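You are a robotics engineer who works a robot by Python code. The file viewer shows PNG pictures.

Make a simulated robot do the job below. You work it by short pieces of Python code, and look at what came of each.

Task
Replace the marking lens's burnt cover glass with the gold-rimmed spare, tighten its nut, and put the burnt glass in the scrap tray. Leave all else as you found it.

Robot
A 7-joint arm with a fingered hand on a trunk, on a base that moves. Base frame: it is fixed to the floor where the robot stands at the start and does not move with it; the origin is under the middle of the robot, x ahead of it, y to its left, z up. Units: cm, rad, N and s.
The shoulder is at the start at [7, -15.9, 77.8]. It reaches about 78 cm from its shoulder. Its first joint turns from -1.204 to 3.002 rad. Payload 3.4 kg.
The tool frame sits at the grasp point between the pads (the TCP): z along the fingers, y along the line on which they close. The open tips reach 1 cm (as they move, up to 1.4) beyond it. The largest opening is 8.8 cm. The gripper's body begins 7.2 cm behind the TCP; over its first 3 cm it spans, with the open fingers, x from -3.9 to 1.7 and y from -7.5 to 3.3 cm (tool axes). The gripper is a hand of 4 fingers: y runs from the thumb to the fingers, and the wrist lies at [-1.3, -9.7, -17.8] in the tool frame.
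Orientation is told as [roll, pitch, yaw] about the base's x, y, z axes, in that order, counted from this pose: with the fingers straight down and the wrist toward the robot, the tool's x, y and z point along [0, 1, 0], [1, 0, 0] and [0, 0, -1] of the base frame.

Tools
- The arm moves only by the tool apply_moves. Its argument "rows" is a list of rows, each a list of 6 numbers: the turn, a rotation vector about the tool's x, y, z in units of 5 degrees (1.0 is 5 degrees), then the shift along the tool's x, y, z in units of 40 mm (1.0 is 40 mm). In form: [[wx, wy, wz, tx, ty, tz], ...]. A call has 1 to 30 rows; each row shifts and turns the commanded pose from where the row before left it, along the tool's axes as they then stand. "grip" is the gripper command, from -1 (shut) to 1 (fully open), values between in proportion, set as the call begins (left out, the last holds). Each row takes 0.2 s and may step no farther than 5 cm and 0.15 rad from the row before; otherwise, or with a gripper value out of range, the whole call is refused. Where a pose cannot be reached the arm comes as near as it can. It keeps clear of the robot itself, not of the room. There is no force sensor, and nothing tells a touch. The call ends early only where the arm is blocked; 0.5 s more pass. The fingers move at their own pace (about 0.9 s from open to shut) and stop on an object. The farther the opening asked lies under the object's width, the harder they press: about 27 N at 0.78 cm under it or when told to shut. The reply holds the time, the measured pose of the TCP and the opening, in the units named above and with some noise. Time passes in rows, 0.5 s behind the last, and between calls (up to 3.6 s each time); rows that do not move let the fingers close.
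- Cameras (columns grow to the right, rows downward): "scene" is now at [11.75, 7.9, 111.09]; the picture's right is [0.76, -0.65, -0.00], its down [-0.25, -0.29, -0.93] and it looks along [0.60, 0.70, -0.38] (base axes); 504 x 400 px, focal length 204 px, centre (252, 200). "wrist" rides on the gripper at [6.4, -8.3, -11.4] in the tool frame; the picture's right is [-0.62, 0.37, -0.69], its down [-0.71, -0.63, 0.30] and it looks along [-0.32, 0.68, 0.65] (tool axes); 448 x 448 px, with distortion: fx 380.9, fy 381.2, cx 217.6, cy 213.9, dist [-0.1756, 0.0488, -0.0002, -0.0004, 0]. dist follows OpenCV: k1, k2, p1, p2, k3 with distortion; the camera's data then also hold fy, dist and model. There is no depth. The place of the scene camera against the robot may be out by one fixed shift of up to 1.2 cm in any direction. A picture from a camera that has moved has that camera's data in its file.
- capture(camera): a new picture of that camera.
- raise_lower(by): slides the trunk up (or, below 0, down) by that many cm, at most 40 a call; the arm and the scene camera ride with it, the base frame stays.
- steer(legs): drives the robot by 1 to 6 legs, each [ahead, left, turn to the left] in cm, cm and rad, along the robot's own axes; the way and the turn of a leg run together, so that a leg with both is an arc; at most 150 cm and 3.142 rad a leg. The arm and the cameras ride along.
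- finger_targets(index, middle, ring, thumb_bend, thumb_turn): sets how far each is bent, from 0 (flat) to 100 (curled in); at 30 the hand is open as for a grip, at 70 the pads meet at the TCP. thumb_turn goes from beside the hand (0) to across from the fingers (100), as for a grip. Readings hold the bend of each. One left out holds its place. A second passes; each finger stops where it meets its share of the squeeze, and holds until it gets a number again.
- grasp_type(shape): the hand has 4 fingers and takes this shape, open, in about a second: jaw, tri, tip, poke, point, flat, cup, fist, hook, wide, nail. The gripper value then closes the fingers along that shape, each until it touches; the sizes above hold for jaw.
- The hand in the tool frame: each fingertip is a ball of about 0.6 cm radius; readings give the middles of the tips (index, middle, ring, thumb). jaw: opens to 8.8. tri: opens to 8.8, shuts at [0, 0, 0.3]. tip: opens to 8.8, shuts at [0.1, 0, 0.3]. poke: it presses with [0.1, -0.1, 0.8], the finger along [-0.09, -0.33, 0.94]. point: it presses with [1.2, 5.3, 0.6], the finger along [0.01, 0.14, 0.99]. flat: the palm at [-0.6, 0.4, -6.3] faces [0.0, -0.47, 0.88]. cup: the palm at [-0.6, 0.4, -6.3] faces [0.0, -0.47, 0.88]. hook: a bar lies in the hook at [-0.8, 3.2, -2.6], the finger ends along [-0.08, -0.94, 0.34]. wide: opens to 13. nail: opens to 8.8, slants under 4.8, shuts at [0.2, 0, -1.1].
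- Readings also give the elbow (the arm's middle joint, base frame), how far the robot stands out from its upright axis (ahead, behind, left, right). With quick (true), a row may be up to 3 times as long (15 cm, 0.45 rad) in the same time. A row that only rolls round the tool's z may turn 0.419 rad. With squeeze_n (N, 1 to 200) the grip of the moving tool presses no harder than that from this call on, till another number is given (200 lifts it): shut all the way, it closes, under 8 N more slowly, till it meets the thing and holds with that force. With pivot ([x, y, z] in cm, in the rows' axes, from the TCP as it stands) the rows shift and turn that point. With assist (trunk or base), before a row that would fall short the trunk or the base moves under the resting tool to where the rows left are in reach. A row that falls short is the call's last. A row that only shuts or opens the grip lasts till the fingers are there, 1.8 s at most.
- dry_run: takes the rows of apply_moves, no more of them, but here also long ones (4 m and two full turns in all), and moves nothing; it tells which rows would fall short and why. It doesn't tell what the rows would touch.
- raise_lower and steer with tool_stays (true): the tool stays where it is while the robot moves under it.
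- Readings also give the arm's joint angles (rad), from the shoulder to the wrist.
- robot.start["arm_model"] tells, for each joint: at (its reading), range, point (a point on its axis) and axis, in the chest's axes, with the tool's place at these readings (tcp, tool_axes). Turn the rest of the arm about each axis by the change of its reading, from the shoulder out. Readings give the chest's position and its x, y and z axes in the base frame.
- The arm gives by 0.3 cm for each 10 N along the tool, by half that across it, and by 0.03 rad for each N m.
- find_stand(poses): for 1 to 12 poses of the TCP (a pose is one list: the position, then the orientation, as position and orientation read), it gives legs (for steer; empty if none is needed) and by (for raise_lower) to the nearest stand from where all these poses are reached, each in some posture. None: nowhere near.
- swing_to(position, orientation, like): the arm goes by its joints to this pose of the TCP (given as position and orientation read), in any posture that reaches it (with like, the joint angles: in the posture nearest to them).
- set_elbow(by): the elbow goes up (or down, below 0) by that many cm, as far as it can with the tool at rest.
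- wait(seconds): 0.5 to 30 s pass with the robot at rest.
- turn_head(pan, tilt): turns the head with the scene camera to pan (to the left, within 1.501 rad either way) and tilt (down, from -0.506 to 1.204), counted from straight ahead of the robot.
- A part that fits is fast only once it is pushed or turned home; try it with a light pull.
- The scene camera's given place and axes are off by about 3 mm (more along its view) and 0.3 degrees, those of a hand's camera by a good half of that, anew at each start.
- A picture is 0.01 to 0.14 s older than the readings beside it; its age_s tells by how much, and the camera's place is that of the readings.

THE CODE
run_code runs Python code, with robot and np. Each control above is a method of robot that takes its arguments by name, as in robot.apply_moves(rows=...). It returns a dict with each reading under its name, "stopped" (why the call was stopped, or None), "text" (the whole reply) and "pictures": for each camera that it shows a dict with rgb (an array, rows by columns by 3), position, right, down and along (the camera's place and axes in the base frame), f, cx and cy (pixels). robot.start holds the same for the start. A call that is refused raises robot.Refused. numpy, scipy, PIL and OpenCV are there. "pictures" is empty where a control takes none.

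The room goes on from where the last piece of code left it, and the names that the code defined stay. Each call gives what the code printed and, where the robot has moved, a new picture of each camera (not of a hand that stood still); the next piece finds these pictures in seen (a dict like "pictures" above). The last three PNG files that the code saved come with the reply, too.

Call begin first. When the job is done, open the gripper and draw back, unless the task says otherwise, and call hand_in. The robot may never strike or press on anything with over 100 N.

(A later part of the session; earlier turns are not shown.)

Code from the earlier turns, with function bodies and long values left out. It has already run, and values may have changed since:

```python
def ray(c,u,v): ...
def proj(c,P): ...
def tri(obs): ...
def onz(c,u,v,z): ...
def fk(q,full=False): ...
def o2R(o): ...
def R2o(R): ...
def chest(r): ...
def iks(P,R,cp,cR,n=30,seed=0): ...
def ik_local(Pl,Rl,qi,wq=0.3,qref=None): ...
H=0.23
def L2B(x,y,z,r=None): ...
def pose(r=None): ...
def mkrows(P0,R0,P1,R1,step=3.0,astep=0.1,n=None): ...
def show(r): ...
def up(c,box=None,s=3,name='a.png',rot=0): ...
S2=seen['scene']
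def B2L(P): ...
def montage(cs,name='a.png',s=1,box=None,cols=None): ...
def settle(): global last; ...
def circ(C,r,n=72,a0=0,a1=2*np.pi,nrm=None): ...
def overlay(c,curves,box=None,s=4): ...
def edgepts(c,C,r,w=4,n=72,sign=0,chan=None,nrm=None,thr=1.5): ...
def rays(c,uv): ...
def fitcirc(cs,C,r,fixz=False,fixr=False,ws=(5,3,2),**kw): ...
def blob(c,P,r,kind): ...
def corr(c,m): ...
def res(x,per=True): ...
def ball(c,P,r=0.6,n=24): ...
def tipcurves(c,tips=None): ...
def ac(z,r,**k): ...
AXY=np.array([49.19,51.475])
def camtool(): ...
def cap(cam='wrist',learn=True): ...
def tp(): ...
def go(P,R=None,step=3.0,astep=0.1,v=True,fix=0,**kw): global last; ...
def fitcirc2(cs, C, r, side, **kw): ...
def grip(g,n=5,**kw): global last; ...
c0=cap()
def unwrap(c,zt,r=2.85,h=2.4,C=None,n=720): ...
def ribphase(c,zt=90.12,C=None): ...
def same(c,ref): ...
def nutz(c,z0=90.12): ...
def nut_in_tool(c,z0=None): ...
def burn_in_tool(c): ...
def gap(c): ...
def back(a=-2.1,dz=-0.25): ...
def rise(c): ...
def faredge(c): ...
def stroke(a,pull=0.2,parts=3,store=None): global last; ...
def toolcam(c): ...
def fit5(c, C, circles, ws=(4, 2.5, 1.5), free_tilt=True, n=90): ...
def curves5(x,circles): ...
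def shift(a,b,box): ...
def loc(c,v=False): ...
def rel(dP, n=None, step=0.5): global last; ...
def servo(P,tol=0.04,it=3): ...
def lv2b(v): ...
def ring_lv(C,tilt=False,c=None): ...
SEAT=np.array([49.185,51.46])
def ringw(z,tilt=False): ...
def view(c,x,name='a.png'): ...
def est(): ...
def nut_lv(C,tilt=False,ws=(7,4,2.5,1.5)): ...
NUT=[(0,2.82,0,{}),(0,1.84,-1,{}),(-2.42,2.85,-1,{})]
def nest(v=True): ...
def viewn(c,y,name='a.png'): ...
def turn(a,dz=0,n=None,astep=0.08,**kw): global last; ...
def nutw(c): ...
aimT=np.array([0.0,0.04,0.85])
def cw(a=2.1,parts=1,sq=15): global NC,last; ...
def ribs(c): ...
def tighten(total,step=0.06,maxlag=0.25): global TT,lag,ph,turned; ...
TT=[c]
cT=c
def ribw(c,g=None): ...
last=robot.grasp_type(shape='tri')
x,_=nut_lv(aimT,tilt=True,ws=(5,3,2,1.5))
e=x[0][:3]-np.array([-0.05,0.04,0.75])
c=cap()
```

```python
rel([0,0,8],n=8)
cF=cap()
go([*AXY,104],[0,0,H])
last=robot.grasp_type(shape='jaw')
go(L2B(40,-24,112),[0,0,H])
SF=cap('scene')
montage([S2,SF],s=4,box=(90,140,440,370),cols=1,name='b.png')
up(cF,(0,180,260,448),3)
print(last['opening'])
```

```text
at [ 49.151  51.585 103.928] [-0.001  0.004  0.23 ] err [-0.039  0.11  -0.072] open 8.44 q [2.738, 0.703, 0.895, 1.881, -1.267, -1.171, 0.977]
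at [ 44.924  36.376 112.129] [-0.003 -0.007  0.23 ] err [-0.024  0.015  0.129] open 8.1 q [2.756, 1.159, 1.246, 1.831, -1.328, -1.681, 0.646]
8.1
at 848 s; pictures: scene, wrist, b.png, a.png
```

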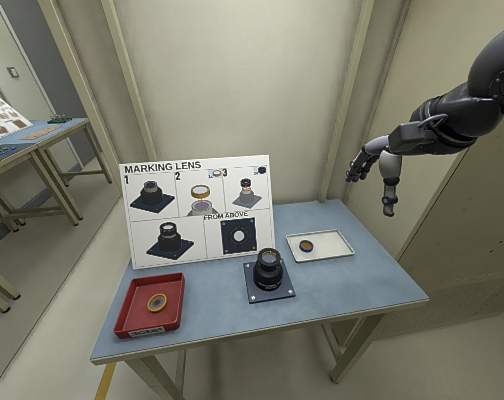

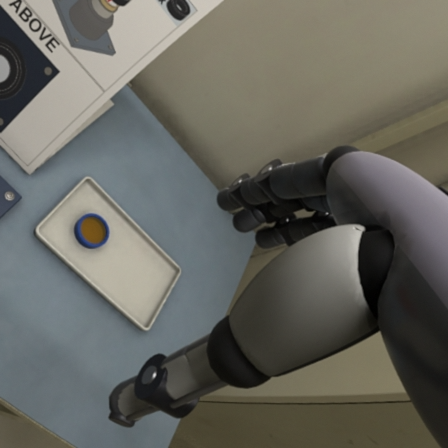

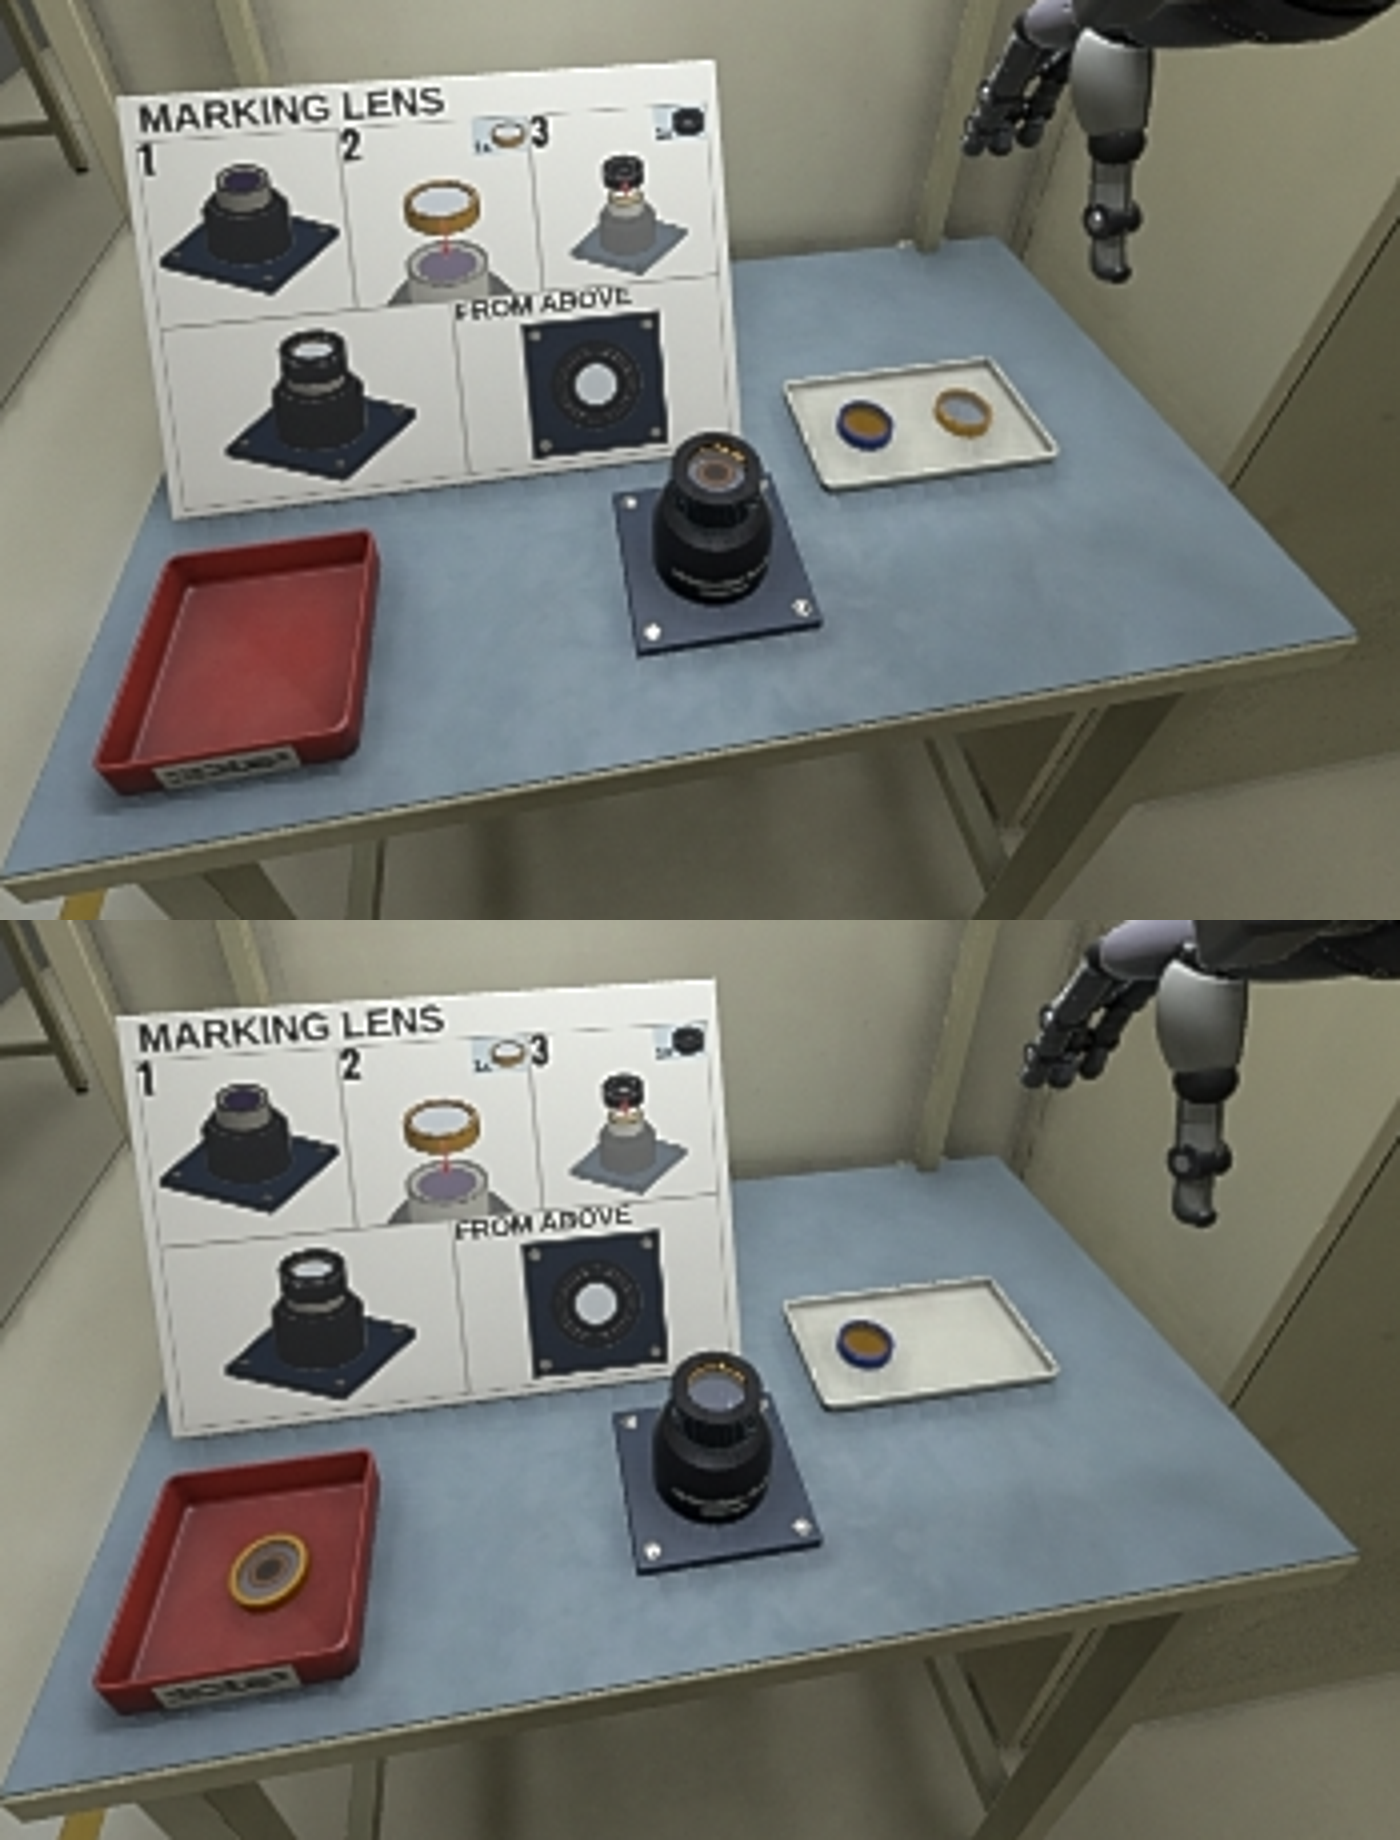

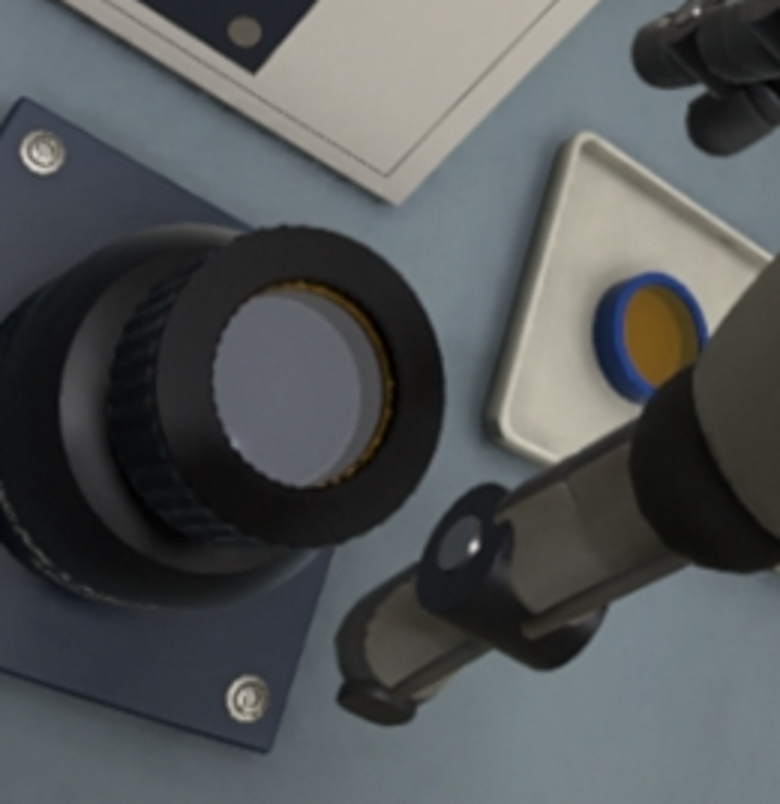

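Request:
hand_in()

```text
Handed in.
```

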